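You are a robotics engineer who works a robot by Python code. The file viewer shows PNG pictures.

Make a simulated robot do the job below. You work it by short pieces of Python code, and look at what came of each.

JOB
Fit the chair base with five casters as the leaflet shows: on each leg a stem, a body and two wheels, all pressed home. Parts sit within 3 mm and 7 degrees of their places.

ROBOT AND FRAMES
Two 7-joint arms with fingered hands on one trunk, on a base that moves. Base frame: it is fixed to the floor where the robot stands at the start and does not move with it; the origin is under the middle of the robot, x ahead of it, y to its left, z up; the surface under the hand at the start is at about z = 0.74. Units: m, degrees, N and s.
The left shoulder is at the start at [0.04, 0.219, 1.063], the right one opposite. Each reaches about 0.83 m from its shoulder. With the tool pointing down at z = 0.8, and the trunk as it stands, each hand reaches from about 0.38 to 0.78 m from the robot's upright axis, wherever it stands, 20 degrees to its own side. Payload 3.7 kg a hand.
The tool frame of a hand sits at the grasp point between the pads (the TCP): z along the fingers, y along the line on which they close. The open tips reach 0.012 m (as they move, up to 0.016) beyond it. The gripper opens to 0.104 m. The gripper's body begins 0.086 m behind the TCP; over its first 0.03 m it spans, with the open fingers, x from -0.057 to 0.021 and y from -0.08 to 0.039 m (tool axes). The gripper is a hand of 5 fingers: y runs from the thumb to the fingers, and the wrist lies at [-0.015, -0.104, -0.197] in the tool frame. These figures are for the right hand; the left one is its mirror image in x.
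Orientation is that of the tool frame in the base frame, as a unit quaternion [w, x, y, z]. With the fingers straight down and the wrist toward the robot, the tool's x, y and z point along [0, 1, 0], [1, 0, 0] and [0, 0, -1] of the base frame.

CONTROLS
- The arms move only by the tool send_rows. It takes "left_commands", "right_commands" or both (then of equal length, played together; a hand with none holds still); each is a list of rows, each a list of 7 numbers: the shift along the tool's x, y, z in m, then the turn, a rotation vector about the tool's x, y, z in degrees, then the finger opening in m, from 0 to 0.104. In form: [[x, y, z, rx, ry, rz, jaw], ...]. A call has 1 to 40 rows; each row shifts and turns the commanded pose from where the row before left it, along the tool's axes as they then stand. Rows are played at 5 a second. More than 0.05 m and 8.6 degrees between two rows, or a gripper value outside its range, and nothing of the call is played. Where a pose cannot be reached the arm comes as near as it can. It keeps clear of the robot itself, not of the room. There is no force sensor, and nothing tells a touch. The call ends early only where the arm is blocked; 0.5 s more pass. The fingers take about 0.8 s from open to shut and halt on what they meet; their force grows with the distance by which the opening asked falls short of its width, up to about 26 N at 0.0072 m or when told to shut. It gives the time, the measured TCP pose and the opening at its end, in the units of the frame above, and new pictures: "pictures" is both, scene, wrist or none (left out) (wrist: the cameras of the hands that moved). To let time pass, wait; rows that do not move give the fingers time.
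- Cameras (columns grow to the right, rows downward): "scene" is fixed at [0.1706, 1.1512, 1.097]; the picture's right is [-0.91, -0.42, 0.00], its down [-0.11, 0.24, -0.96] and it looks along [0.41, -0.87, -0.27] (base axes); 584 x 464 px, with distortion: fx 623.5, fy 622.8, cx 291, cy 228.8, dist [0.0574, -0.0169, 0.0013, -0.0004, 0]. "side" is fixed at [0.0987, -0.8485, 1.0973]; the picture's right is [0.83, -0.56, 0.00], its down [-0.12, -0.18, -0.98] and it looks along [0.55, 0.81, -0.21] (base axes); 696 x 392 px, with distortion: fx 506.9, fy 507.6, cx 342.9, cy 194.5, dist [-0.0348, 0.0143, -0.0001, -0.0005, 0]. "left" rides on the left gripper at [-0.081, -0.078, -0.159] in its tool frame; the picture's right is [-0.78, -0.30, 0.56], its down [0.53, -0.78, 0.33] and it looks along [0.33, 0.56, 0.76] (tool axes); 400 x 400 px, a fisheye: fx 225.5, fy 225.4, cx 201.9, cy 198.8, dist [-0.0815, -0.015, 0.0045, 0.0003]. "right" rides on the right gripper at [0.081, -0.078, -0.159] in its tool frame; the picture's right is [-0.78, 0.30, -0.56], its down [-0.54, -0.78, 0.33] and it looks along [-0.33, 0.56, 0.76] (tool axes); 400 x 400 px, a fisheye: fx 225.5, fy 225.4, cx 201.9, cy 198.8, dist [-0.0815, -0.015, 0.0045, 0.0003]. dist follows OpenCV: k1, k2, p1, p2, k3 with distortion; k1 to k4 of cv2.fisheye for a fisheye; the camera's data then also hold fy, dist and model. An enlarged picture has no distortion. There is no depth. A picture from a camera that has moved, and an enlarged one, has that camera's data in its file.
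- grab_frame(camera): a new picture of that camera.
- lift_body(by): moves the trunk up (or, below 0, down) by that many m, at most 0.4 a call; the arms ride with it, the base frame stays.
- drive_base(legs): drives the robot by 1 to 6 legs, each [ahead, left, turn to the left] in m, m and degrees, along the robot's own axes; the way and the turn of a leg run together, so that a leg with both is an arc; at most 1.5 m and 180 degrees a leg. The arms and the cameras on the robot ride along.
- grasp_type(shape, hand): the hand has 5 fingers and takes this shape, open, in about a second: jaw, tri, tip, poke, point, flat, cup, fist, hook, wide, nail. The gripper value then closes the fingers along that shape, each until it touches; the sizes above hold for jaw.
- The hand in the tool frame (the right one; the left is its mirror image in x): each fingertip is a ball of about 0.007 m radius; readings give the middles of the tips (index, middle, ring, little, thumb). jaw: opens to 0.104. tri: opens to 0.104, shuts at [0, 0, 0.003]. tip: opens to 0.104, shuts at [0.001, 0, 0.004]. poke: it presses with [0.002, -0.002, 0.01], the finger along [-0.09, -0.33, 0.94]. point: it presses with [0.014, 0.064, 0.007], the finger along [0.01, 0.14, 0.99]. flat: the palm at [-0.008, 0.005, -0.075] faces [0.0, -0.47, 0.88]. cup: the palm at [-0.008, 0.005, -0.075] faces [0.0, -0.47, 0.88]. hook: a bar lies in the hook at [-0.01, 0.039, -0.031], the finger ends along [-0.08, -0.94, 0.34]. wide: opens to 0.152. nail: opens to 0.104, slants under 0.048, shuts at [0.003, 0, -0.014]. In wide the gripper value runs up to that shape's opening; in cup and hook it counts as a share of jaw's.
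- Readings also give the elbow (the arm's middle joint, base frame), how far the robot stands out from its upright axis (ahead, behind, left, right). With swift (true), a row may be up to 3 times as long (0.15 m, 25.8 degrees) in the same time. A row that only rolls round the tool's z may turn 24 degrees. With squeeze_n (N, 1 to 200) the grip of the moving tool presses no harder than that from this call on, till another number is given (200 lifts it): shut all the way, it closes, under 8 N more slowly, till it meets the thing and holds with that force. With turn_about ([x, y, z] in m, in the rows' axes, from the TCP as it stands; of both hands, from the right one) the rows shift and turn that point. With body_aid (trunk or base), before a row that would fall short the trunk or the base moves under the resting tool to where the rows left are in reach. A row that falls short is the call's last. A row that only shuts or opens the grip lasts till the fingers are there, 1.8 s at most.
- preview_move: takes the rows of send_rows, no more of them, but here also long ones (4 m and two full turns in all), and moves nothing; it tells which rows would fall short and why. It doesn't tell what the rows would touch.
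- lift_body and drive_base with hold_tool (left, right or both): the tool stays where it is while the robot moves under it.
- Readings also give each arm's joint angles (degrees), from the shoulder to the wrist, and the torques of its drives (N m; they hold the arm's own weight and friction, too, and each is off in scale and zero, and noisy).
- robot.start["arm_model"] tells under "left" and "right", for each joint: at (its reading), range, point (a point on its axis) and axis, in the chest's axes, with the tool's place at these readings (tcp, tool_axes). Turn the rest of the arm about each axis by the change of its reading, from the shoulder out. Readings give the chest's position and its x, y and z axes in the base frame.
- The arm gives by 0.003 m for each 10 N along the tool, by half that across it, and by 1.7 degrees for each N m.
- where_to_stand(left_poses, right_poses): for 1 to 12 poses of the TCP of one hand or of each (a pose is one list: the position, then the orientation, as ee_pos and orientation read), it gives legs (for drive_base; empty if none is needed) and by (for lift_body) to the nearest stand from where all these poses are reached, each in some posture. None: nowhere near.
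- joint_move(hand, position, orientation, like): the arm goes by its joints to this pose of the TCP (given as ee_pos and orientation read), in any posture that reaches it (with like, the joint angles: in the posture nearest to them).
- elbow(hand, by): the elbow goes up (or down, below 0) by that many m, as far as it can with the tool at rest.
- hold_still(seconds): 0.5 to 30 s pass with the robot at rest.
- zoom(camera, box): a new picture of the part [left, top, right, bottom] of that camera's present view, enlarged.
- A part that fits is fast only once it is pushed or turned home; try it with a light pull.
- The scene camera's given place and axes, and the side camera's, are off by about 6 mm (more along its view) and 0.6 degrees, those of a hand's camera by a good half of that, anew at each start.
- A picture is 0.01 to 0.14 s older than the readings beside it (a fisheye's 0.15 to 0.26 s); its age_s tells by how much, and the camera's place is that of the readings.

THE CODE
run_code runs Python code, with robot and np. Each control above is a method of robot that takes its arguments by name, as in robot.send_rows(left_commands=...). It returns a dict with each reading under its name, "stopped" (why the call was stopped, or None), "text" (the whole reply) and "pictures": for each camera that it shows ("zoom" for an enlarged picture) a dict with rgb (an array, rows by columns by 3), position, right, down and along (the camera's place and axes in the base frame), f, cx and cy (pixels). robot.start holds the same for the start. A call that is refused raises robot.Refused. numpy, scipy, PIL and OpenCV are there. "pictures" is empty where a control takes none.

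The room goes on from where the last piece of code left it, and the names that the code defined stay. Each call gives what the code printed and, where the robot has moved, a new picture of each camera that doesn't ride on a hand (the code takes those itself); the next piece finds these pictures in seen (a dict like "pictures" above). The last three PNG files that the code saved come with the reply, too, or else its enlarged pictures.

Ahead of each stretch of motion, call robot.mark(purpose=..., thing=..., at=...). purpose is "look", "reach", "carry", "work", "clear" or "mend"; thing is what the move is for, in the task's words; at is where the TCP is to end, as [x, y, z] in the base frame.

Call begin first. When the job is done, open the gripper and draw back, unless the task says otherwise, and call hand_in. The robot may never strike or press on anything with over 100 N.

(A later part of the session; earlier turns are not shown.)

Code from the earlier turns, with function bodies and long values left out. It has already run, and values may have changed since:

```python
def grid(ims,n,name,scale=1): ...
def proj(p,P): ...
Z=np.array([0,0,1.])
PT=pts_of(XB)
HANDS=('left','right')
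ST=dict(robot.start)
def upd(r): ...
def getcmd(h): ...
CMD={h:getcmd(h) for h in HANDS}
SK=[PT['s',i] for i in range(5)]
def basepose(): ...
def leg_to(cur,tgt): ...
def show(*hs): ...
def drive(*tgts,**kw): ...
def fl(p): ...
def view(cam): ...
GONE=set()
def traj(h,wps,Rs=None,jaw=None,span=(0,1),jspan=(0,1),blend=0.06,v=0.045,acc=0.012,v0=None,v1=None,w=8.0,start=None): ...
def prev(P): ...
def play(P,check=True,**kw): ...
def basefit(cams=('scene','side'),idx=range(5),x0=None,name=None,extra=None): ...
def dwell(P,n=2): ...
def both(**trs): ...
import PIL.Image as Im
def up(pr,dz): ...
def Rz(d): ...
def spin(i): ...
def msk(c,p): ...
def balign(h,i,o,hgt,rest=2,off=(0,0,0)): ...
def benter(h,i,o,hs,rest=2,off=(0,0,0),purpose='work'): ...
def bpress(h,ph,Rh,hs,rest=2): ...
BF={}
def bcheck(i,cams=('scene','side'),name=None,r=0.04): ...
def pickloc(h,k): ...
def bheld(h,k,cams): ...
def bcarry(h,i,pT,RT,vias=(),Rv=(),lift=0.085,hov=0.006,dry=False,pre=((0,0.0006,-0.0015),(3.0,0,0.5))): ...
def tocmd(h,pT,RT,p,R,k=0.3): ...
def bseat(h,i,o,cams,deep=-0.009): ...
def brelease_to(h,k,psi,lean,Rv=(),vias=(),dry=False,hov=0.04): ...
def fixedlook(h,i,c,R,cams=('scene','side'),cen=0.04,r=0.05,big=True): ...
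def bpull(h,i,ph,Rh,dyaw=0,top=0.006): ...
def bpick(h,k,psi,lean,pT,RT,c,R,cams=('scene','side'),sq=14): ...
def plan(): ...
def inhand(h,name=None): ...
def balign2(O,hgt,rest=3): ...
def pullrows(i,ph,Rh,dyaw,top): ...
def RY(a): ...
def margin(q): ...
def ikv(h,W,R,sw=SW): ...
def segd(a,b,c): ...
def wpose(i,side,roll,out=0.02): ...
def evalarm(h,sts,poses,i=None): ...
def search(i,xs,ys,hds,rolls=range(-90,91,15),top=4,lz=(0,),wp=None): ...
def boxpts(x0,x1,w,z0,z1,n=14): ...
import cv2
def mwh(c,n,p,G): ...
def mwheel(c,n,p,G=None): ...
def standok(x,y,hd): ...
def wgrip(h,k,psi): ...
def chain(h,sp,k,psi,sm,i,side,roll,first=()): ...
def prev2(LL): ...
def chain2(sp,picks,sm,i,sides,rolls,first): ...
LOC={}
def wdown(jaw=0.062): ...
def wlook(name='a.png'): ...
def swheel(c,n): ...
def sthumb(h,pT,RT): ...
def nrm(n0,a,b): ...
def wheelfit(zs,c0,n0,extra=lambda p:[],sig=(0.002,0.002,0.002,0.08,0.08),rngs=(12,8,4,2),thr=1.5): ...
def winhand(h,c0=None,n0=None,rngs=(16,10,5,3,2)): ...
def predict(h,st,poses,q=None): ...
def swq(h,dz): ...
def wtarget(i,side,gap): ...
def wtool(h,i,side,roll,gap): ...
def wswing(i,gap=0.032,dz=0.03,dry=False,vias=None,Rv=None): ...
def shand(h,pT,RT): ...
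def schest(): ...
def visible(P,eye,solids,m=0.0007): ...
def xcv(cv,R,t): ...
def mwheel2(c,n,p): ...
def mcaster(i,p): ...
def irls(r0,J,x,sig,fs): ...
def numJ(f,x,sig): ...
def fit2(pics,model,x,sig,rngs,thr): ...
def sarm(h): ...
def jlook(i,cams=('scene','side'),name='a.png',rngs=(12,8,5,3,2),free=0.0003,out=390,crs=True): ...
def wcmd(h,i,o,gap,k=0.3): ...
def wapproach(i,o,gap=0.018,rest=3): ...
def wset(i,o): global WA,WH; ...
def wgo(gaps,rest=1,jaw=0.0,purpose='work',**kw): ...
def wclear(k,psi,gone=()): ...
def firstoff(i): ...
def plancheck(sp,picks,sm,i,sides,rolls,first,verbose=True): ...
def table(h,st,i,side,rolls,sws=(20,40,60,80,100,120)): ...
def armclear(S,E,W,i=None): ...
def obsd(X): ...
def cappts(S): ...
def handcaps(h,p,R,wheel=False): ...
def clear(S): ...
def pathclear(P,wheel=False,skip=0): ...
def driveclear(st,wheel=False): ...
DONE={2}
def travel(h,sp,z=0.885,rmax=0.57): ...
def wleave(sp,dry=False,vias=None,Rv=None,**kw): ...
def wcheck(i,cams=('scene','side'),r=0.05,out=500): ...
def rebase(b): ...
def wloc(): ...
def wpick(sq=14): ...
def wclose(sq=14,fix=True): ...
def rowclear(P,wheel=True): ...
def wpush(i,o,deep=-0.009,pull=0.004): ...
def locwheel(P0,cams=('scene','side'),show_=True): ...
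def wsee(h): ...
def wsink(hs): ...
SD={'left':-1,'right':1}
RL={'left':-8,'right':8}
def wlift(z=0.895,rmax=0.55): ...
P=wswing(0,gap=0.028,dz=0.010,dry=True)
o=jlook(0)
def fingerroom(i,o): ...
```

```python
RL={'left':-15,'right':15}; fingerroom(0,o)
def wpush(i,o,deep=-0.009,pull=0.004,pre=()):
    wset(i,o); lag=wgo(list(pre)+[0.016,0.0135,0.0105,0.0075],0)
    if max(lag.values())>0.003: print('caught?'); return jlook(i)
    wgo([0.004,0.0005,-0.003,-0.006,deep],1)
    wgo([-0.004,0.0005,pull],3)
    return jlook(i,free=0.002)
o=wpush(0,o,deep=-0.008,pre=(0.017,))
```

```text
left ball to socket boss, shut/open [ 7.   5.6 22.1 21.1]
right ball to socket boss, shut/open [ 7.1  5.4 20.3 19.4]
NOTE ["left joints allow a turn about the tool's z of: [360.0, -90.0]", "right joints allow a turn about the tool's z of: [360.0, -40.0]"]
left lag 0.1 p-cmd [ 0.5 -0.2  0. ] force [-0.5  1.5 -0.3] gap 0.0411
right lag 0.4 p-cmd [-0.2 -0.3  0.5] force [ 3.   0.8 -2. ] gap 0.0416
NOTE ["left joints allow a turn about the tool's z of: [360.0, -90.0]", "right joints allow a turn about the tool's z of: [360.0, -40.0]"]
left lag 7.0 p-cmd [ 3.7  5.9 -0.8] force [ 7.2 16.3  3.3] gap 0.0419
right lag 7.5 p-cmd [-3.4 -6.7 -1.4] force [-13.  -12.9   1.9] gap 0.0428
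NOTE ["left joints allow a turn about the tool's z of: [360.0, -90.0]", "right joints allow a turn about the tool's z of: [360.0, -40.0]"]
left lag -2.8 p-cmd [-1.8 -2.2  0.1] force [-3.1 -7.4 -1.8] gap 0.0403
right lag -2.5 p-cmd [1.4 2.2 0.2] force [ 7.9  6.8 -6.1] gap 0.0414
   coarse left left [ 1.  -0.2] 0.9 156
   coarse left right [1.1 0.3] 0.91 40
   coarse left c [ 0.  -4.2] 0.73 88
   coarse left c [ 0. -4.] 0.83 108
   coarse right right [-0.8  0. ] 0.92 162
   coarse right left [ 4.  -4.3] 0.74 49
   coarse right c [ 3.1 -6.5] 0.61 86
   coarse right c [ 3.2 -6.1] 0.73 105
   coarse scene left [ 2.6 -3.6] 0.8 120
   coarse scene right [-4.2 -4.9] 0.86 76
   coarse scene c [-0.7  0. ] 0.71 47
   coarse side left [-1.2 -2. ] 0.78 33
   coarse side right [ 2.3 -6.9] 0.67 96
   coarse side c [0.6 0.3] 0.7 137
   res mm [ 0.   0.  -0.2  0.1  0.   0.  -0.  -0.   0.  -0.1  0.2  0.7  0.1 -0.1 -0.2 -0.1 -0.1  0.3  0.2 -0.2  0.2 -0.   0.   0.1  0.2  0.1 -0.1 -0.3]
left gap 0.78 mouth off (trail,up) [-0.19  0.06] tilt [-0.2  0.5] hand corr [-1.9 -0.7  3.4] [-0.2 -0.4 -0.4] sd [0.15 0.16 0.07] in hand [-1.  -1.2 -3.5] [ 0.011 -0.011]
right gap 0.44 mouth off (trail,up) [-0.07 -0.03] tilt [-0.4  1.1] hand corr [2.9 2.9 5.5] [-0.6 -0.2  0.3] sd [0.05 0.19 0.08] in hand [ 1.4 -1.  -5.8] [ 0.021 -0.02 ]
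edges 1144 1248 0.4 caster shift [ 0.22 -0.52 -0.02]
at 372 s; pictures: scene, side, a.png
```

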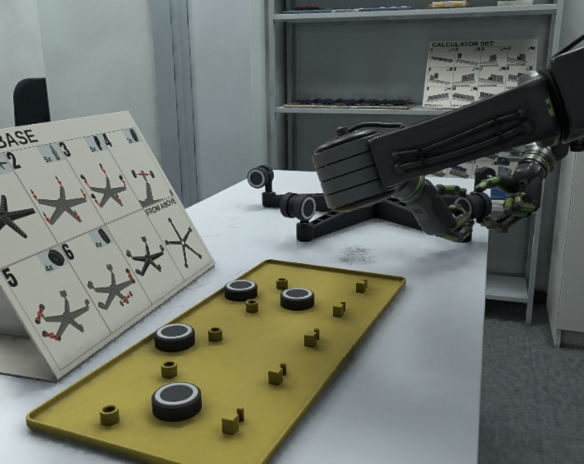

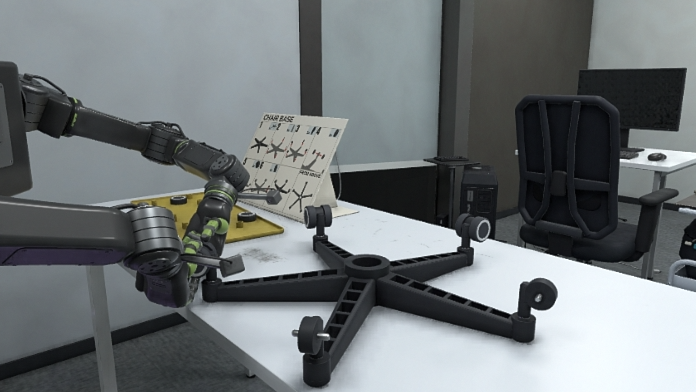

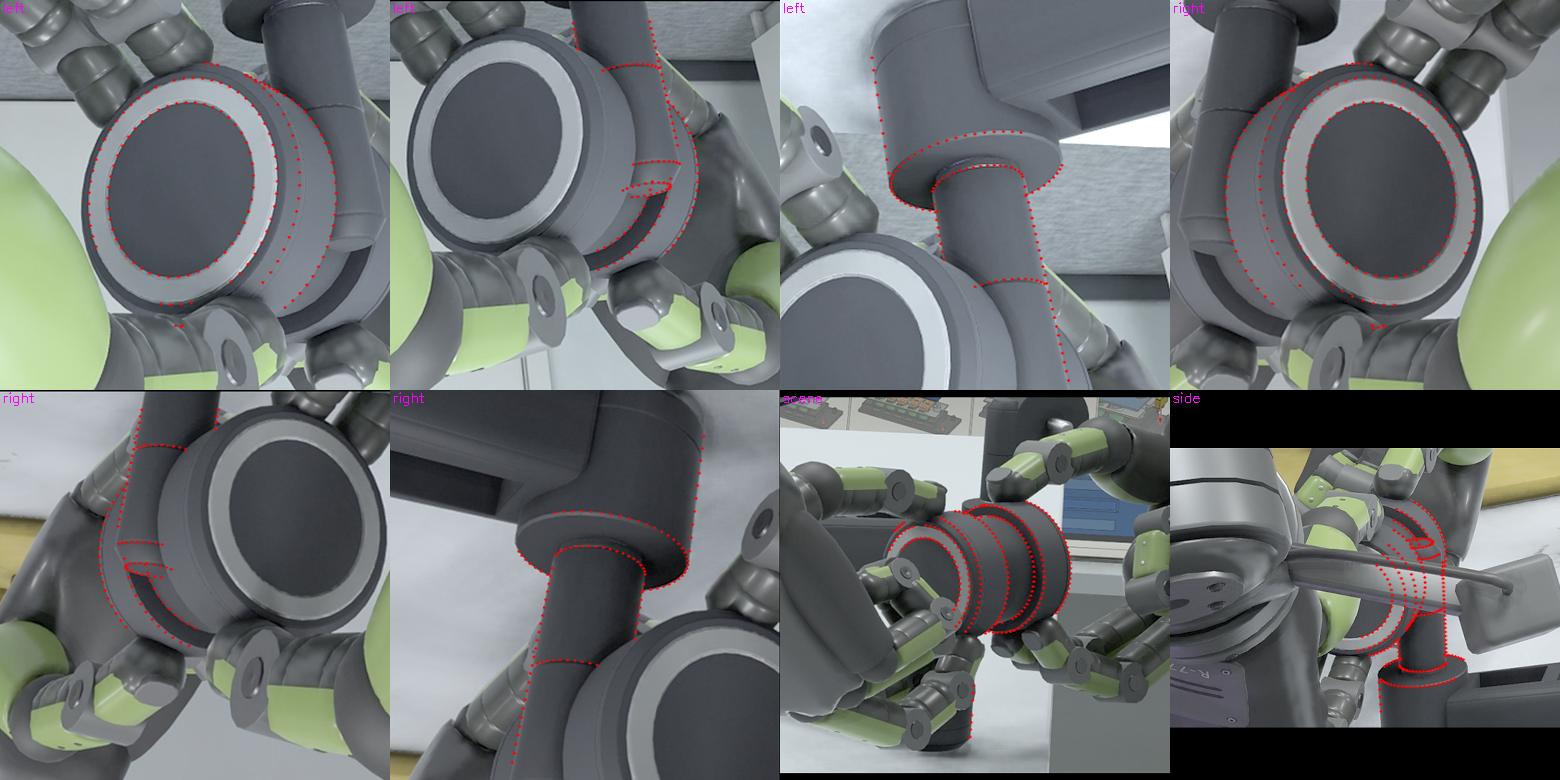

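```python
DONE.add(0)
v=view('left'); im=cv2.resize((255*(v['rgb']/255)**0.7).astype(np.uint8),None,fx=3,fy=3,interpolation=cv2.INTER_CUBIC).copy()
pts=[[0.0987,-0.8485,z] for z in np.arange(0,1.11,0.1)]
for uv in proj(v,pts): cv2.circle(im,tuple(((uv+0.5)*3).astype(int)),3,(255,0,0),1)
for uv in proj(v,[[0.02+0.45*np.cos(a),-0.62+0.45*np.sin(a),0] for a in np.arange(0,6.28,0.1)]): cv2.circle(im,tuple(((uv+0.5)*3).astype(int)),2,(0,255,0),-1)
Im.fromarray(im).save('a.png')
print(2,[ps for ps in range(-120,141,5) if wclear(2,ps)>=0.005],9,[ps for ps in range(0,141,5) if wclear(9,ps)>=0.005])
PK={'right':(2,80),'left':(9,76)}
for sp,sm in [((0.16,0.08,55),(0.02,-0.60,35)),((0.14,0.12,52),(0.03,-0.55,30)),((0.15,0.1,58),(0.02,-0.5,20))]:
    plancheck(sp,PK,sm,4,{'left':-1,'right':1},{'left':-15,'right':15},firstoff(0))
```

```text
2 [-110, -105, -100, -95, -90, -85, -80, -75, 75, 80, 85, 90, 95, 100, 105] 9 [0, 5, 10, 15, 20, 70, 75, 80, 85, 90, 95, 100, 105, 110, 115, 120, 125, 130, 135, 140]
E (0.16, 0.08, 55) (0.02, -0.6, 35) {'left': -15, 'right': 15} preview: ok
     left [  84.   -3. -107.   35.   64.  -60.   73.] err 0.000 elb [0.21 0.48 1.03] clear 0.171 margin 20
     left [ 60.  51. -80. 108. 114. -46. 138.] err 0.000 elb [-0.05 -0.1   0.96] clear 0.133 margin 34
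     left [ 62.  46. -82. 107. 111. -44. 143.] err 0.000 elb [-0.03 -0.1   0.96] clear 0.139 margin 29
     right [  82.   56. -101.  108. -124.   44. -139.] err 0.000 elb [ 0.68 -0.    1.04] clear 0.108 margin 33
     right [ 75.  52. -96.  98. -44.  55. -67.] err 0.000 elb [ 0.48 -0.83  1.01] clear 0.133 margin 46
     right [ 76.  48. -97.  99. -46.  51. -63.] err 0.000 elb [ 0.49 -0.81  1.01] clear 0.135 margin 45
E (0.14, 0.12, 52) (0.03, -0.55, 30) {'left': -15, 'right': 15} preview: ok
     left [  86.    0. -108.   46.   61.  -65.   83.] err 0.000 elb [0.2  0.52 1.04] clear 0.171 margin 23
     left [ 60.  56. -84. 120. 104. -36. 151.] err 0.000 elb [-0.03 -0.04  0.97] clear 0.133 margin 21
     left [ 62.  50. -86. 118.  98. -35. 158.] err 0.000 elb [ 0.01 -0.04  0.96] clear 0.139 margin 14
     right [  81.   60.  -99.  109. -121.   43. -146.] err 0.000 elb [ 0.65 -0.01  1.03] clear 0.107 margin 26
     right [ 76.  53. -98. 101. -44.  57. -69.] err 0.000 elb [ 0.47 -0.83  1.01] clear 0.133 margin 43
     right [ 76.  49. -98. 103. -46.  53. -65.] err 0.000 elb [ 0.47 -0.81  1.01] clear 0.135 margin 41
E (0.15, 0.1, 58) (0.02, -0.5, 20) {'left': -15, 'right': 15} preview: ok
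     left [  83.  -11. -108.   28.   66.  -59.   71.] err 0.000 elb [0.22 0.47 1.02] clear 0.171 margin 12
     left [ 107.   47. -146.  130.  105.    6.  165.] err 0.000 elb [0.11 0.   1.12] clear 0.132 margin 1
     left [ 108.   37. -146.  128.  117.   11.  160.] err 0.000 elb [ 0.16 -0.02  1.13] clear 0.139 margin 1
     right [  82.   65. -101.  113. -125.   43. -140.] err 0.000 elb [ 0.67 -0.    1.04] clear 0.110 margin 31
     right [ 76.  46. -97.  93. -43.  66. -74.] err 0.000 elb [ 0.42 -0.81  1.01] clear 0.133 margin 49
     right [ 76.  43. -98.  96. -45.  61. -70.] err 0.000 elb [ 0.43 -0.8   1.  ] clear 0.135 margin 48
at 372 s; pictures: scene, side, a.png
```

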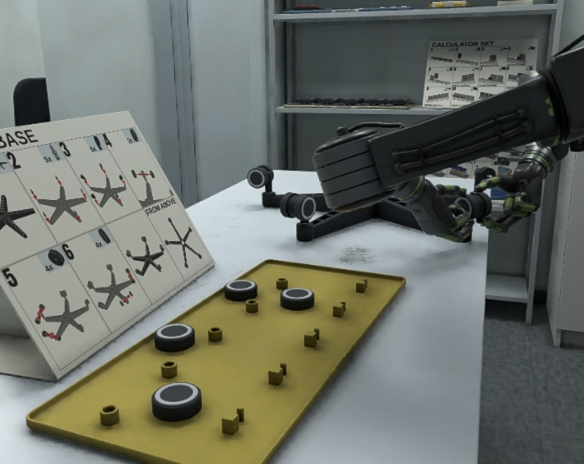

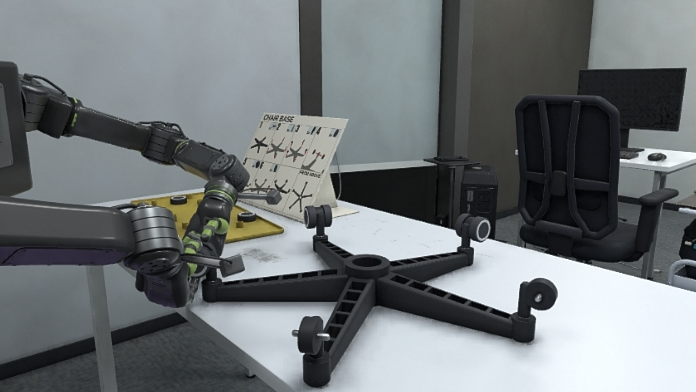

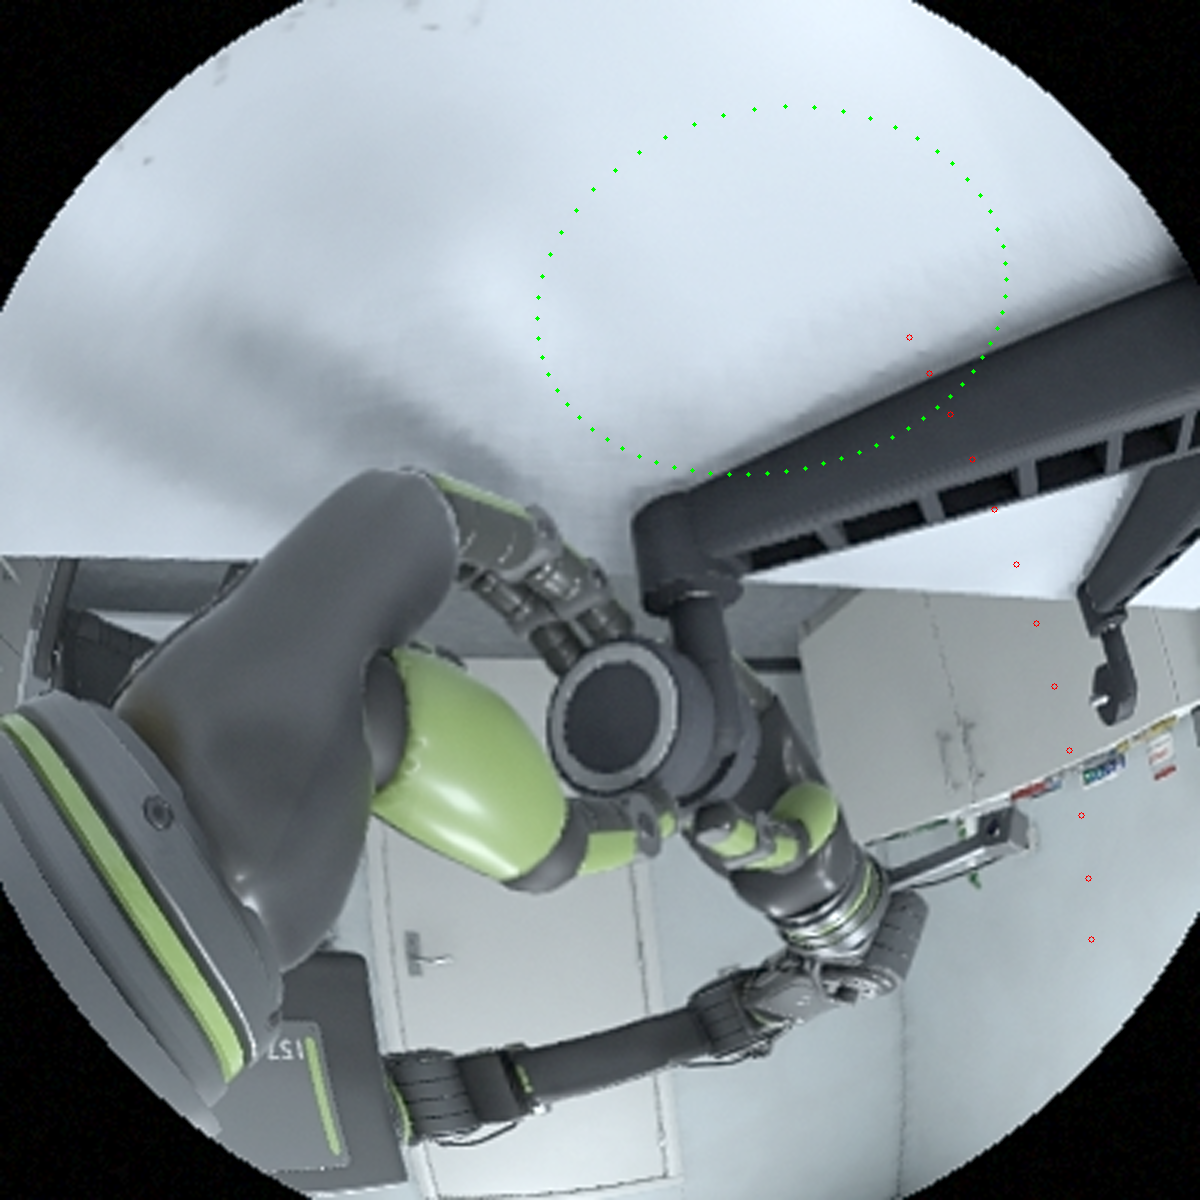

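```python
import inspect
SP=(0.16,0.08,55)
print(PK, basepose(), {k:PT['w',k].round(4) for k in range(10) if ('w',k) not in GONE})
P=wleave(SP,dry=True); rowclear(P,False)
print([wclear(*PK[h]) for h in HANDS])
for h in HANDS: print(h,[ (np.round(p,3)) for p,R,j in P[h]][::3])
```

```text
{'right': (2, 80), 'left': (9, 76)} [ -0.0219   0.1949 -31.8845] {2: array([0.6131, 0.3761, 0.7651]), 3: array([0.5209, 0.3738, 0.7651]), 5: array([0.6091, 0.5518, 0.7651]), 9: array([0.5193, 0.6758, 0.7651])}
24 ['every row is in reach']
left leaflet/caster/leg/table mm [292.  28.  63.  52.]
right leaflet/caster/leg/table mm [551.  27.  68.  67.]
{'left': [-8, -8, 0, 12, 23, 27, 30, 33, 38, 44, 49, 52, 55, 59, 64, 68, 67, 67, 67, 69, 71, 75, 81, 84], 'right': [-8, -8, 1, 18, 24, 26, 29, 33, 41, 50, 59, 66, 73, 80, 87, 93, 100, 106, 113, 114, 114, 113, 113, 111]}
[np.float64(0.010206210003952077), np.float64(0.0093226695948786)]
left [array([ 0.36 , -0.026,  0.812]), array([ 0.373, -0.006,  0.816]), array([0.381, 0.006, 0.865]), array([0.388, 0.005, 0.891]), array([ 0.406, -0.01 ,  0.894]), array([ 0.424, -0.025,  0.892]), array([ 0.443, -0.04 ,  0.89 ]), array([ 0.466, -0.059,  0.887])]
right [array([ 0.331, -0.069,  0.813]), array([ 0.314, -0.095,  0.824]), array([ 0.31 , -0.102,  0.873]), array([ 0.307, -0.116,  0.895]), array([ 0.305, -0.14 ,  0.895]), array([ 0.304, -0.163,  0.893]), array([ 0.302, -0.188,  0.89 ]), array([ 0.3  , -0.217,  0.887])]
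at 372 s; pictures: scene, side
```

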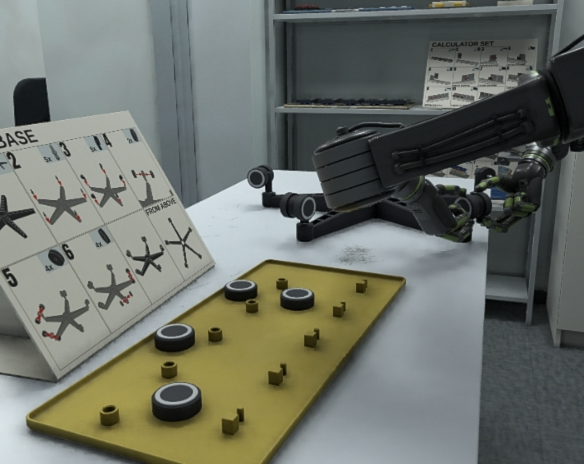

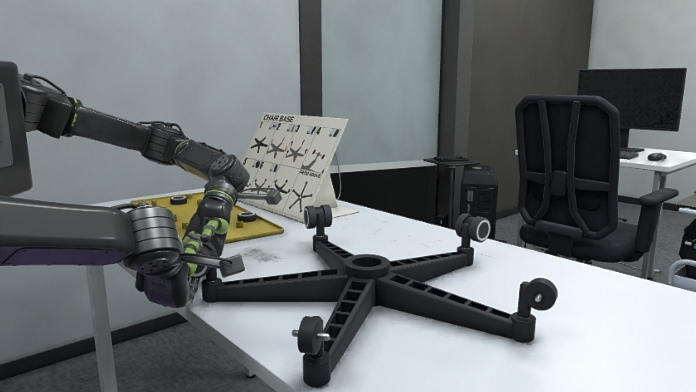

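```python
wleave(SP)
b=basefit(); rebase(b); ims=wcheck(0)
if ims: grid(ims,2,'a.png')
driveclear(SP)
print({k:v for k,v in ST.items() if 'stand' in k or 'out' in k})
```

```text
NOTE ["left joints allow a turn about the tool's z of: [360.0, -90.0]", "right joints allow a turn about the tool's z of: [360.0, -40.0]"]
NOTE ["left joints allow a turn about the tool's z of: [140.0, -80.0]", "right joints allow a turn about the tool's z of: [340.0, -10.0]"]
left p [ 0.4808 -0.0713  0.8855] p-cmd mm [-1.   0.6  0.5] rot [ 0.02  0.16 -0.08] gap 0.0607 q [99.9, 15.0, -100.2, 86.2, 63.0, -84.9, 94.8] elb [0.4198, 0.2521, 1.1152]
right p [ 0.2984 -0.24    0.8855] p-cmd mm [0.1 0.1 0.5] rot [ 0.08 -0.09 -0.01] gap 0.0623 q [98.6, 58.5, -97.1, 111.7, -105.6, 56.3, -145.8] elb [-0.0893, -0.3275, 1.0875]
t 378.9 base [ -0.0225   0.1933 -31.8845] [-0.0258, 0.1985, -31.9] chest z 1.0656 out [0.636, 0.397, 0.347, 0.549]
base moved mm/deg [-0.03 -0.04] -0.002 n 577 760 0.39
leg A gaps 0.31 0.89 sd [0.16 0.13] off [-0.14  0.3  -0.23  0.23] tilt [ 0.4  0.4 -0.3  0.3] shift [ 0.23 -0.06 -0.1 ] 807 841 0.41 ['scene', 'side']
left drive: leaflet/caster/leg/table mm [143.  38. 103. 132.] end [ 0.16   0.08  54.995]
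right drive: leaflet/caster/leg/table mm [122.  34.  86. 133.] end [ 0.16   0.08  54.995]
{'stands out': [0.636, 0.397, 0.347, 0.549], "right joints allow a turn about the tool's z of": [340.0, -10.0], "left joints allow a turn about the tool's z of": [140.0, -80.0]}
at 379 s; pictures: scene, side, a.png
```

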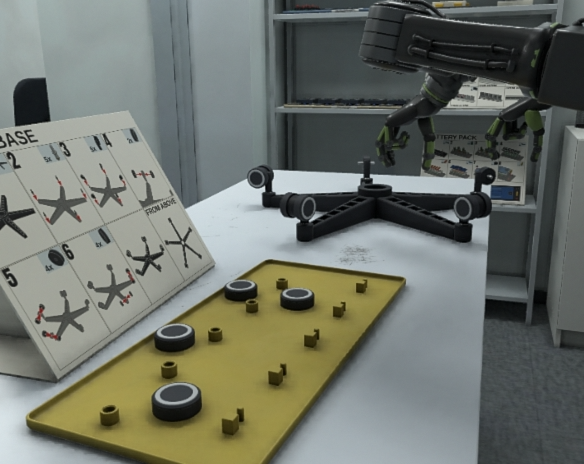

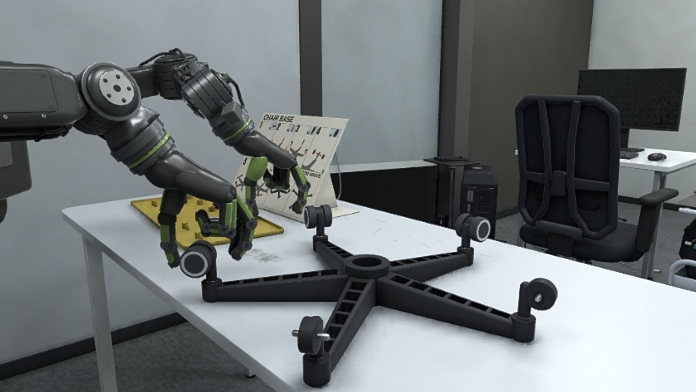

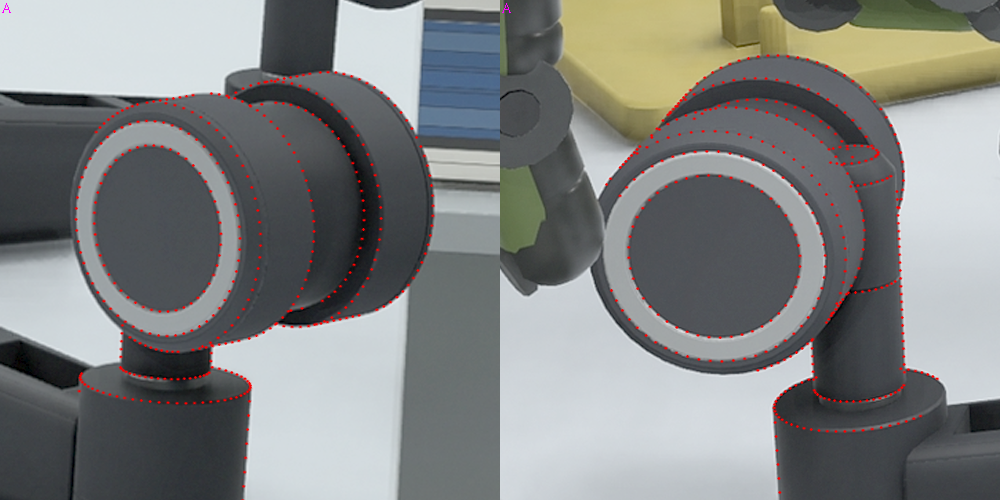

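```python
robot.mark(purpose='reach',thing='wheel',at=fl(wgrip('right',*PK['right'])[0]))
r=drive(SP); print(r['stopped']); show()
ims=[]
for h in HANDS:
    ok,im=wsee(h); ims.append(im)
grid(ims,2,'a.png')
```

```text
None
left p [0.4633 0.5713 0.8859] p-cmd mm [ 1.  -1.2  1.1] rot [0.16 0.07 0.02] gap 0.0607 q [99.9, 15.0, -100.2, 86.2, 63.0, -84.9, 94.8] elb [0.1334, 0.5329, 1.1143]
right p [0.6175 0.3778 0.887 ] p-cmd mm [ 0.  -0.3  1.5] rot [ 0.07  0.06 -0.  ] gap 0.0623 q [98.6, 58.6, -97.1, 111.8, -105.6, 56.3, -145.8] elb [0.6812, -0.0136, 1.089]
t 383.0 base [ 0.1635  0.0818 54.4457] [0.1599, 0.0863, 54.2] chest z 1.0651 out [0.636, 0.397, 0.348, 0.549]
loc left [-1.1  0.5 -0.2] [0.01 0.02 0.01] rms 0.0 1
left wheel 9 seen [ 0.1  0.1 -0. ] 120 120 0.33 0.96 hand off [ -56.1 -103.7  125.1]
loc right [ 1.6  0.2 -0.3] [-0.02 -0.02  0.02] rms 0.0 3
right wheel 2 seen [-0.  -0.1 -0. ] 120 120 0.28 0.91 hand off [  4.6   2.8 124.9]
at 383 s; pictures: scene, side, a.png
```

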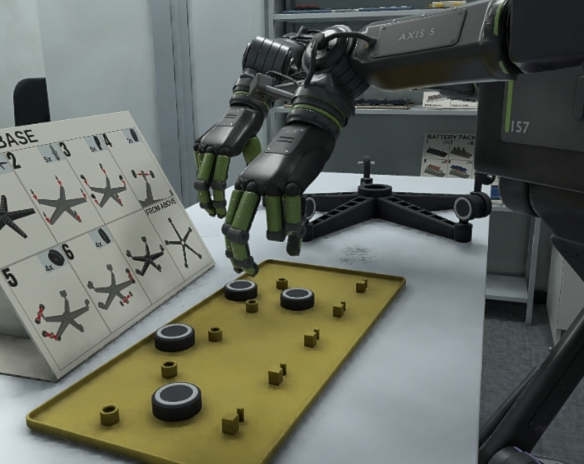

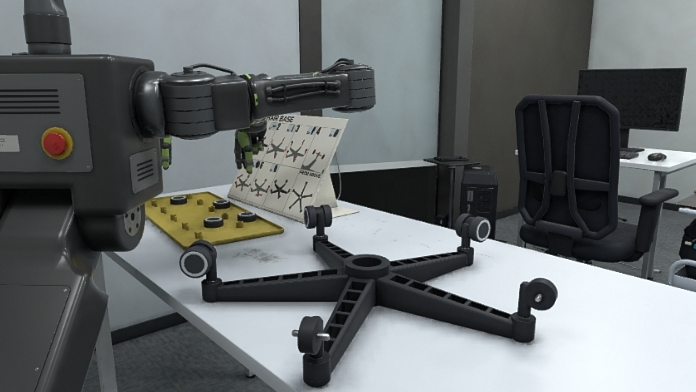

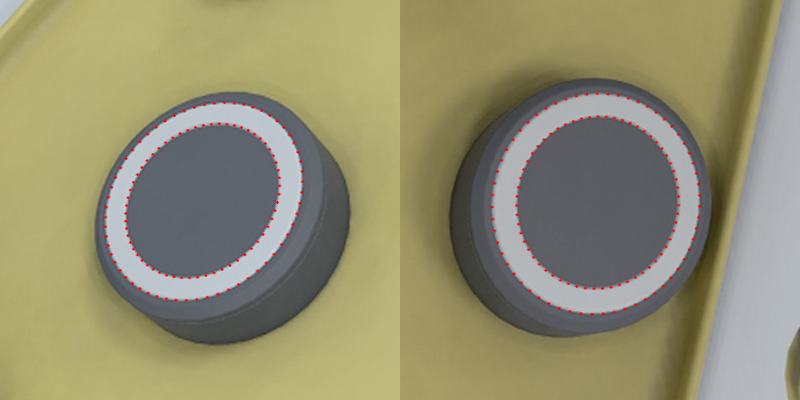

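```python
def whover(hs=HANDS,dry=False):
    T={}
    for h in hs:
        pg,Rg=tocmd(h,*LOC[h],*wgrip(h,*PK[h])); T[h]=(0,traj(h,[pg+Z*0.085,pg+Z*0.028],Rg,0.062,span=(0,0.6),blend=0.04,acc=0.01))
    P=dwell(both(**T),3); print(prev(P)); pathclear(P)
    if dry: return P
    robot.mark(purpose='reach',thing='wheel',at=fl(pg)); play(P); show()
    R_=[wsee(h) for h in hs]; grid([r[1] for r in R_],2,'a.png'); return [r[0] for r in R_]
P=whover(dry=True)
for h in HANDS: print(h,[np.round(p,3) for p,R,j in P[h]])
```

```text
['every row is in reach']
left leaflet/caster/leg/table mm [136. 433. 490.  35.]
right leaflet/caster/leg/table mm [ 81. 187. 241.  37.]
left [array([0.466, 0.58 , 0.882]), array([0.474, 0.595, 0.876]), array([0.486, 0.616, 0.868]), array([0.502, 0.645, 0.857]), array([0.515, 0.668, 0.837]), array([0.519, 0.675, 0.813]), array([0.519, 0.675, 0.796]), array([0.519, 0.675, 0.788]), array([0.519, 0.675, 0.788]), array([0.519, 0.675, 0.788]), array([0.519, 0.675, 0.788])]
right [array([0.617, 0.378, 0.88 ]), array([0.616, 0.377, 0.87 ]), array([0.614, 0.376, 0.855]), array([0.613, 0.375, 0.836]), array([0.613, 0.375, 0.818]), array([0.613, 0.375, 0.804]), array([0.613, 0.375, 0.795]), array([0.613, 0.375, 0.79 ]), array([0.613, 0.375, 0.79 ]), array([0.613, 0.375, 0.79 ]), array([0.613, 0.375, 0.79 ])]
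at 383 s; pictures: scene, side
```

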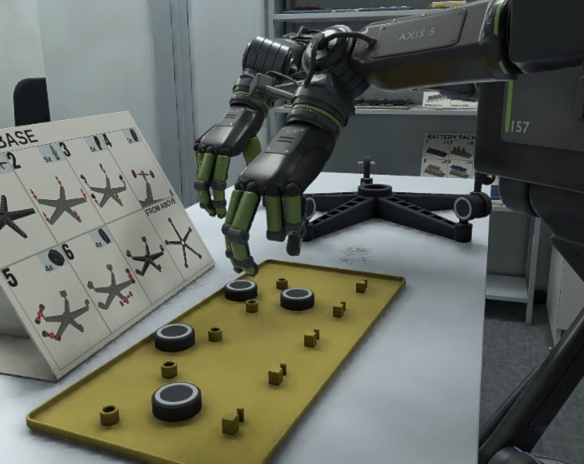

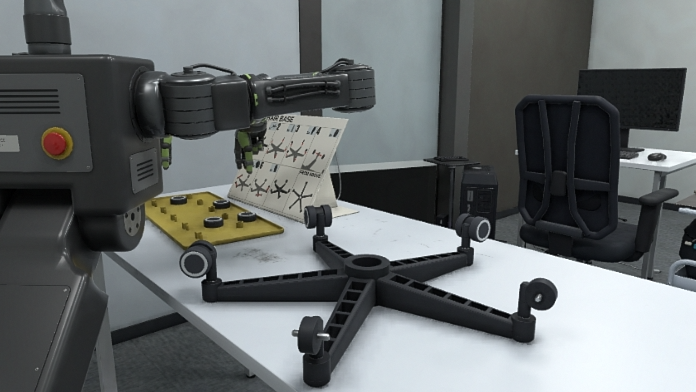

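```python
ok=whover(); print(ok)
```

```text
['every row is in reach']
left leaflet/caster/leg/table mm [136. 433. 490.  35.]
right leaflet/caster/leg/table mm [ 81. 187. 241.  37.]
NOTE ["left joints allow a turn about the tool's z of: [70.0, -20.0]", "right joints allow a turn about the tool's z of: [330.0, -10.0]"]
left p [0.5195 0.6753 0.7865] p-cmd mm [ 0.3 -0.2 -2. ] rot [-0.01  0.04 -0.  ] gap 0.0607 q [86.5, 1.1, -102.4, 43.5, 59.9, -65.3, 75.4] elb [0.2017, 0.4931, 1.0406]
right p [0.6115 0.3746 0.7904] p-cmd mm [-1.3 -0.4  0.8] rot [0.19 0.35 0.03] gap 0.0623 q [87.0, 57.8, -100.8, 111.2, -119.7, 47.0, -140.0] elb [0.6803, -0.0124, 1.0527]
t 385.3 base [ 0.1632  0.0842 54.4377] [0.1598, 0.0863, 54.2] chest z 1.0629 out [0.753, 0.397, 0.279, 0.548]
loc left [-0.3 -2.1  0.2] [-0.01 -0.   -0.03] rms 0.0 1
left wheel 9 seen [-0.4  0.   0. ] 120 120 0.23 0.95 hand off [ 1.1 -2.8 28.9]
loc right [ 1.2 -1.   1.5] [ 0.04 -0.01 -0.04] rms 0.0 2
right wheel 2 seen [-0.  0.  0.] 120 120 0.32 0.86 hand off [-0.8 -0.8 29.3]
[np.True_, np.True_]
at 385 s; pictures: scene, side, a.png
```

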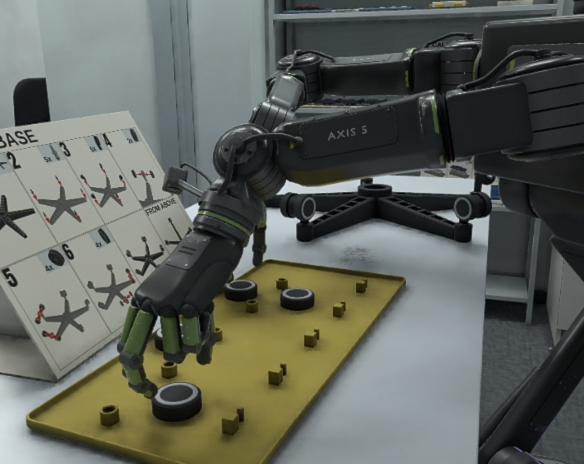

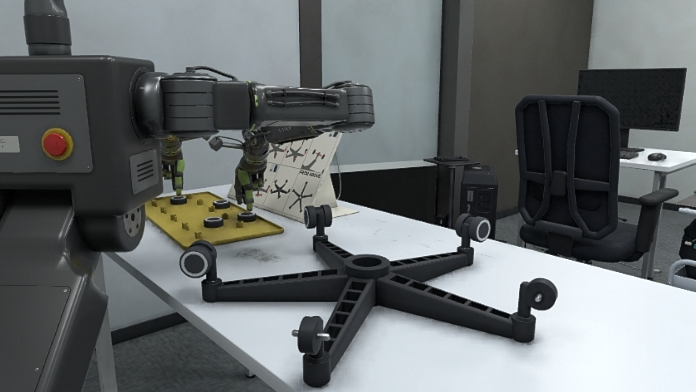

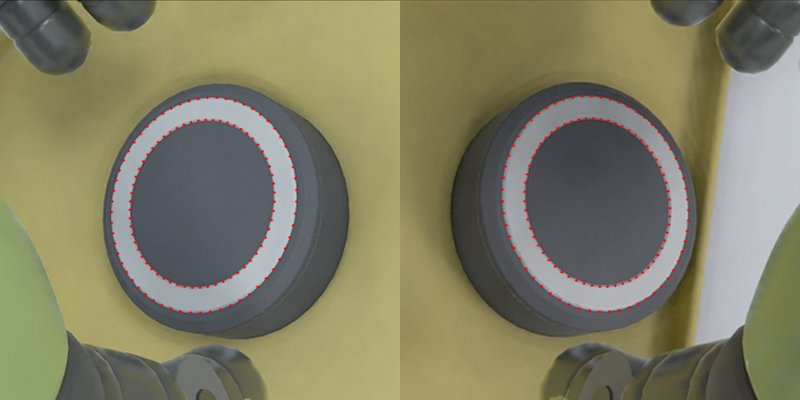

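```python
wsink(HANDS)
R_=[wsee(h) for h in HANDS]; grid([r[1] for r in R_],2,'a.png')
for h in HANDS: print(h,ST[h+'_fingertips'])
```

```text
NOTE ["left joints allow a turn about the tool's z of: [70.0, -20.0]", "right joints allow a turn about the tool's z of: [330.0, -10.0]"]
left p [0.5175 0.6765 0.7565] p-cmd mm [-0.2 -1.8 -2. ] rot [0.17 0.13 0.16] gap 0.0607 q [83.0, 0.1, -102.9, 40.5, 58.0, -62.3, 75.8] elb [0.2016, 0.4878, 1.0237]
right p [0.613  0.3748 0.7594] p-cmd mm [-0.3 -0.9 -0.4] rot [-0.03 -0.04 -0.03] gap 0.0623 q [83.8, 56.2, -102.7, 109.0, -124.4, 44.4, -137.8] elb [0.6789, -0.0029, 1.0428]
t 386.8 base [ 0.1647  0.0837 54.4377] [0.1598, 0.0863, 54.2] chest z 1.0658 out [0.754, 0.396, 0.274, 0.544]
no landmarks
left wheel 9 seen [1.2 0.4 0. ] 120 120 0.13 0.93 hand off [ 1.1  0.3 -1.7]
loc right [1.1 0.5 0.5] [0.01 0.   0.  ] rms 0.0 2
right wheel 2 seen [0.1 0.  0. ] 120 120 0.35 0.88 hand off [ 0.5 -0.1 -0.5]
left [[-0.0093, 0.0374, 0.0026], [0.0079, 0.038, 0.0047], [0.025, -0.0073, -0.0551], [0.0361, -0.0083, -0.062], [-0.0004, -0.0397, 0.0028]]
right [[0.0083, 0.0381, 0.0037], [-0.0092, 0.0372, 0.0039], [-0.0252, -0.0068, -0.0546], [-0.0366, -0.009, -0.062], [0.0, -0.0388, 0.0032]]
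at 387 s; pictures: scene, side, a.png
```

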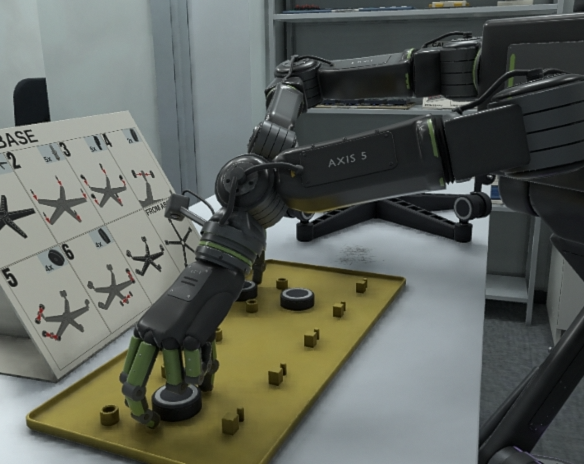

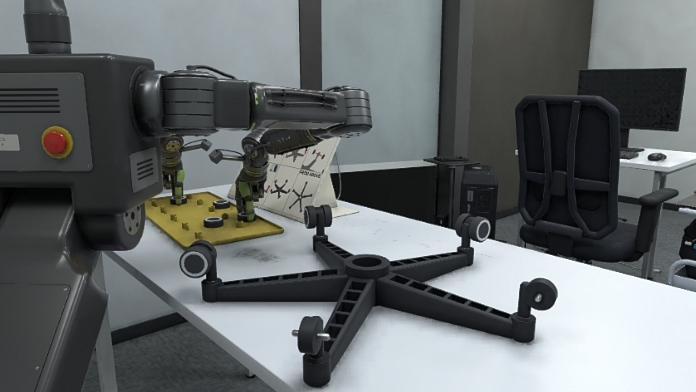

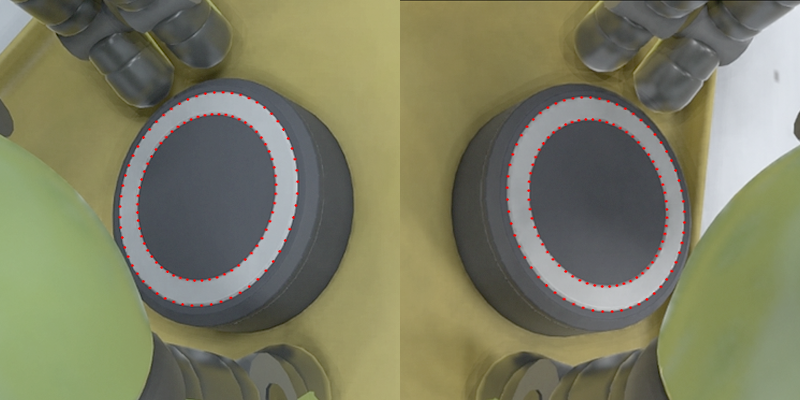

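```python
robot.mark(purpose='reach',thing='wheel',at=fl(CMD['right'][0]))
wclose()
print(BF[4], BF[3], SK)
```

```text
NOTE ["left joints allow a turn about the tool's z of: [70.0, -20.0]", "right joints allow a turn about the tool's z of: [330.0, -10.0]"]
left p [0.5175 0.6766 0.7565] p-cmd mm [-0.2 -1.7 -2. ] rot [0.17 0.13 0.16] gap 0.0427 q [83.0, 0.1, -102.9, 40.6, 58.0, -62.3, 75.8] elb [0.2016, 0.4878, 1.0237]
right p [0.6131 0.3749 0.7594] p-cmd mm [-0.2 -0.8 -0.4] rot [-0.03 -0.04 -0.03] gap 0.042 q [83.8, 56.2, -102.7, 109.0, -124.4, 44.4, -137.8] elb [0.6789, -0.0029, 1.0428]
t 388.7 base [ 0.1647  0.0838 54.4377] [0.1598, 0.0863, 54.2] chest z 1.0658 out [0.748, 0.396, 0.274, 0.544]
left wheel in hand [-0.62 -0.49 -6.93] normal [-0.005  0.005 -1.   ] 162 163 0.19 sd [0.07 0.13 0.23 0.22 0.24] [[-0.0086, 0.0278, 0.0042], [0.0086, 0.0274, 0.0041], [-0.0002, -0.0303, 0.0026]]
right wheel in hand [-0.66 -1.07 -5.69] normal [-0.018 -0.008 -1.   ] 150 156 0.18 sd [0.13 0.11 0.27 0.2  0.29] [[0.0085, 0.0271, 0.004], [-0.0092, 0.0275, 0.0027], [-0.0005, -0.0298, 0.0031]]
(array([ 0.3689, -0.3793,  0.8171]), array([[-0.753 ,  0.658 ,  0.0038],
       [-0.658 , -0.753 ,  0.011 ],
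       [ 0.0101,  0.0058,  0.9999]])) (array([ 0.6919, -0.4584,  0.8171]), array([[ 0.4182,  0.9083,  0.0025],
       [-0.9083,  0.4182,  0.0114],
       [ 0.0093, -0.007 ,  0.9999]])) [array([ 0.3622, -0.059 ,  0.7778]), array([0.6474, 0.0567, 0.7778]), array([ 0.8457, -0.1787,  0.7778]), array([ 0.683 , -0.44  ,  0.7778]), array([ 0.3842, -0.3661,  0.7778])]
at 389 s; pictures: scene, side, b.png
```

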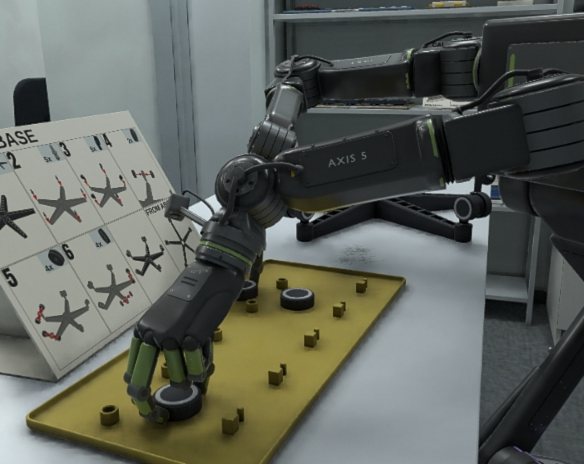

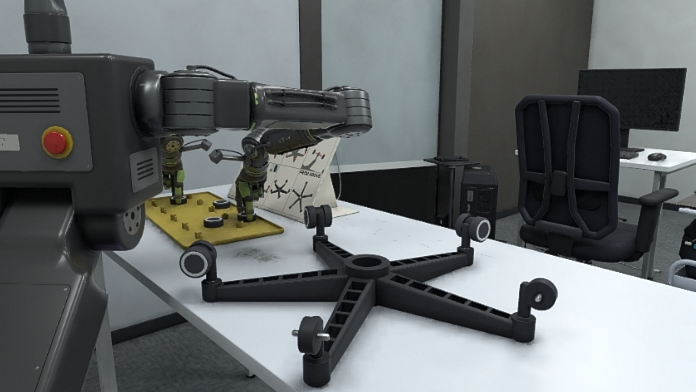

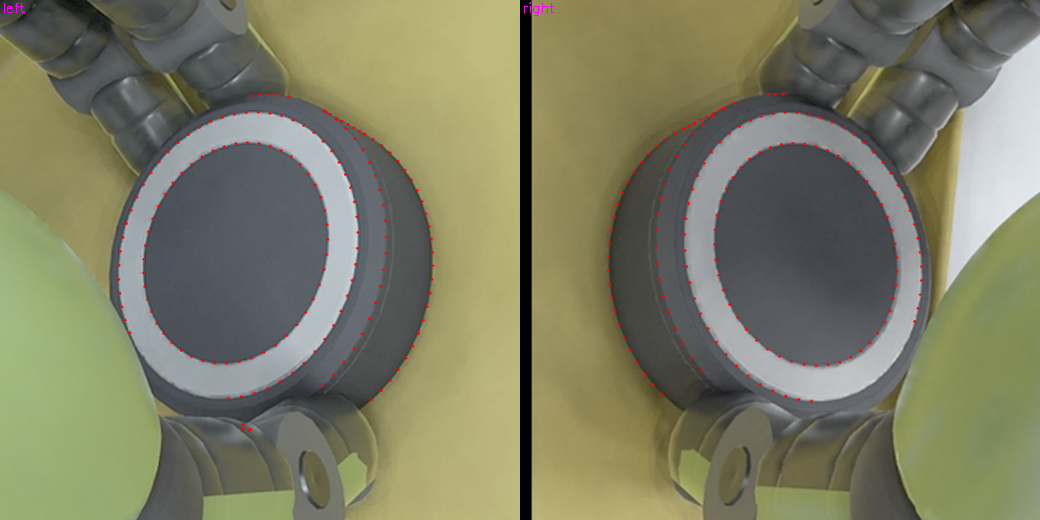

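```python
print(robot.start['stands out'] if 'stands out' in robot.start else list(robot.start.keys()))
v=view('scene')
z=robot.zoom(camera='scene',box=[380,230,584,464])['pictures']['zoom']
from PIL import Image
Image.fromarray(z['rgb']).save('a.png')
print(proj(v,np.array([[0.43,-0.69,0],[0.43,-0.69,0.3],[0.43,-0.69,0.6]])))
v=view('side'); print(proj(v,np.array([[0.43,-0.69,0.7],[0.43,-0.69,0.3],[0.43,-0.69,0.6]])))
```

```text
[0.502, 0.399, 0.603, 0.363]
[[462.8304 411.1583]
 [468.3681 323.6196]
 [474.7497 229.1909]]
[[577.9843 605.291 ]
 [539.9654 951.2152]
 [565.6811 700.4787]]
at 389 s; pictures: a.png
```

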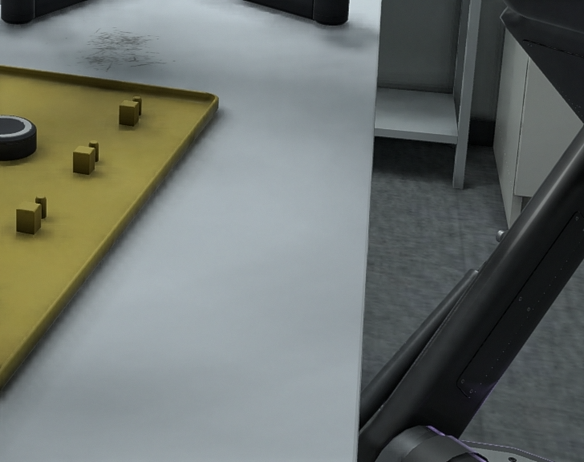

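```python
SD={'left':-1,'right':1}; RL={'left':-15,'right':15}; SM=(-0.03,-0.56,33)
robot.mark(purpose='carry',thing='wheel',at=fl(wtool('right',4,1,15,0.03)[0]))
wlift()
driveclear(SM,True)
for h in HANDS:
    predict(h,SM,[up(wpose(4,SD[h],RL[h],0.075),0.07),wpose(4,SD[h],RL[h],0.045),wpose(4,SD[h],RL[h],0.012)])
print(leg_to(basepose(),np.array(SM)))
```

```text
NOTE ["left joints allow a turn about the tool's z of: [160.0, -90.0]", "right joints allow a turn about the tool's z of: [340.0, -10.0]"]
left p [0.4476 0.5575 0.8941] p-cmd mm [ 2.1  0.8 -0.9] rot [0.28 0.12 0.29] gap 0.0426 q [101.0, 17.1, -99.4, 92.2, 63.1, -88.1, 98.1] elb [0.1214, 0.5351, 1.1236]
right p [0.6142 0.3767 0.8953] p-cmd mm [0.9 1.  0.3] rot [-0.03 -0.04 -0.03] gap 0.042 q [98.9, 58.2, -95.3, 112.2, -104.6, 58.9, -146.4] elb [0.6781, -0.0133, 1.0909]
t 391.1 base [ 0.1644  0.0851 54.4377] [0.1598, 0.0863, 54.2] chest z 1.0661 out [0.609, 0.397, 0.356, 0.547]
left wheel in hand [-0.78 -0.49 -6.93] normal [-0.01   0.006 -1.   ] 162 163 0.22 sd [0.08 0.13 0.23 0.23 0.25] [[-0.0086, 0.0278, 0.0042], [0.0086, 0.0274, 0.0041], [-0.0002, -0.0303, 0.0026]]
right wheel in hand [-0.73 -1.07 -5.64] normal [-0.016 -0.008 -1.   ] 147 156 0.22 sd [0.14 0.12 0.28 0.21 0.3 ] [[0.0085, 0.0271, 0.004], [-0.0092, 0.0275, 0.0027], [-0.0005, -0.0298, 0.0031]]
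left drive: leaflet/caster/leg/table mm [262.  67.  95. 139.] end [-0.03  -0.56  32.998]
right drive: leaflet/caster/leg/table mm [135.  41.  79. 140.] end [-0.03  -0.56  32.998]
left q [ 64.  49. -72. 111. 111. -52. 151.] err 0.0 elb [-0.069 -0.053  0.976] wrist [ 0.203 -0.163  0.992] clear 0.173 margin 21.0
left q [ 58.  43. -76. 105. 105. -46. 147.] err 0.0 elb [-0.047 -0.07   0.941] wrist [ 0.222 -0.186  0.922] clear 0.133 margin 25.0
left q [ 60.  37. -78. 103. 102. -45. 152.] err 0.0 elb [-0.019 -0.08   0.937] wrist [ 0.244 -0.211  0.922] clear 0.139 margin 20.0
right q [ 84.  57. -95.  90. -38.  72. -71.] err 0.0 elb [ 0.419 -0.835  1.044] wrist [ 0.554 -0.58   0.992] clear 0.173 margin 43.0
right q [ 77.  52. -97.  88. -39.  64. -76.] err 0.0 elb [ 0.424 -0.812  1.014] wrist [ 0.535 -0.557  0.922] clear 0.133 margin 50.0
right q [ 77.  50. -98.  91. -41.  60. -72.] err 0.0 elb [ 0.428 -0.797  1.013] wrist [ 0.513 -0.531  0.922] clear 0.135 margin 49.0
[-0.5898, -0.3338, -21.44]
at 391 s; pictures: scene, side, b.png
```

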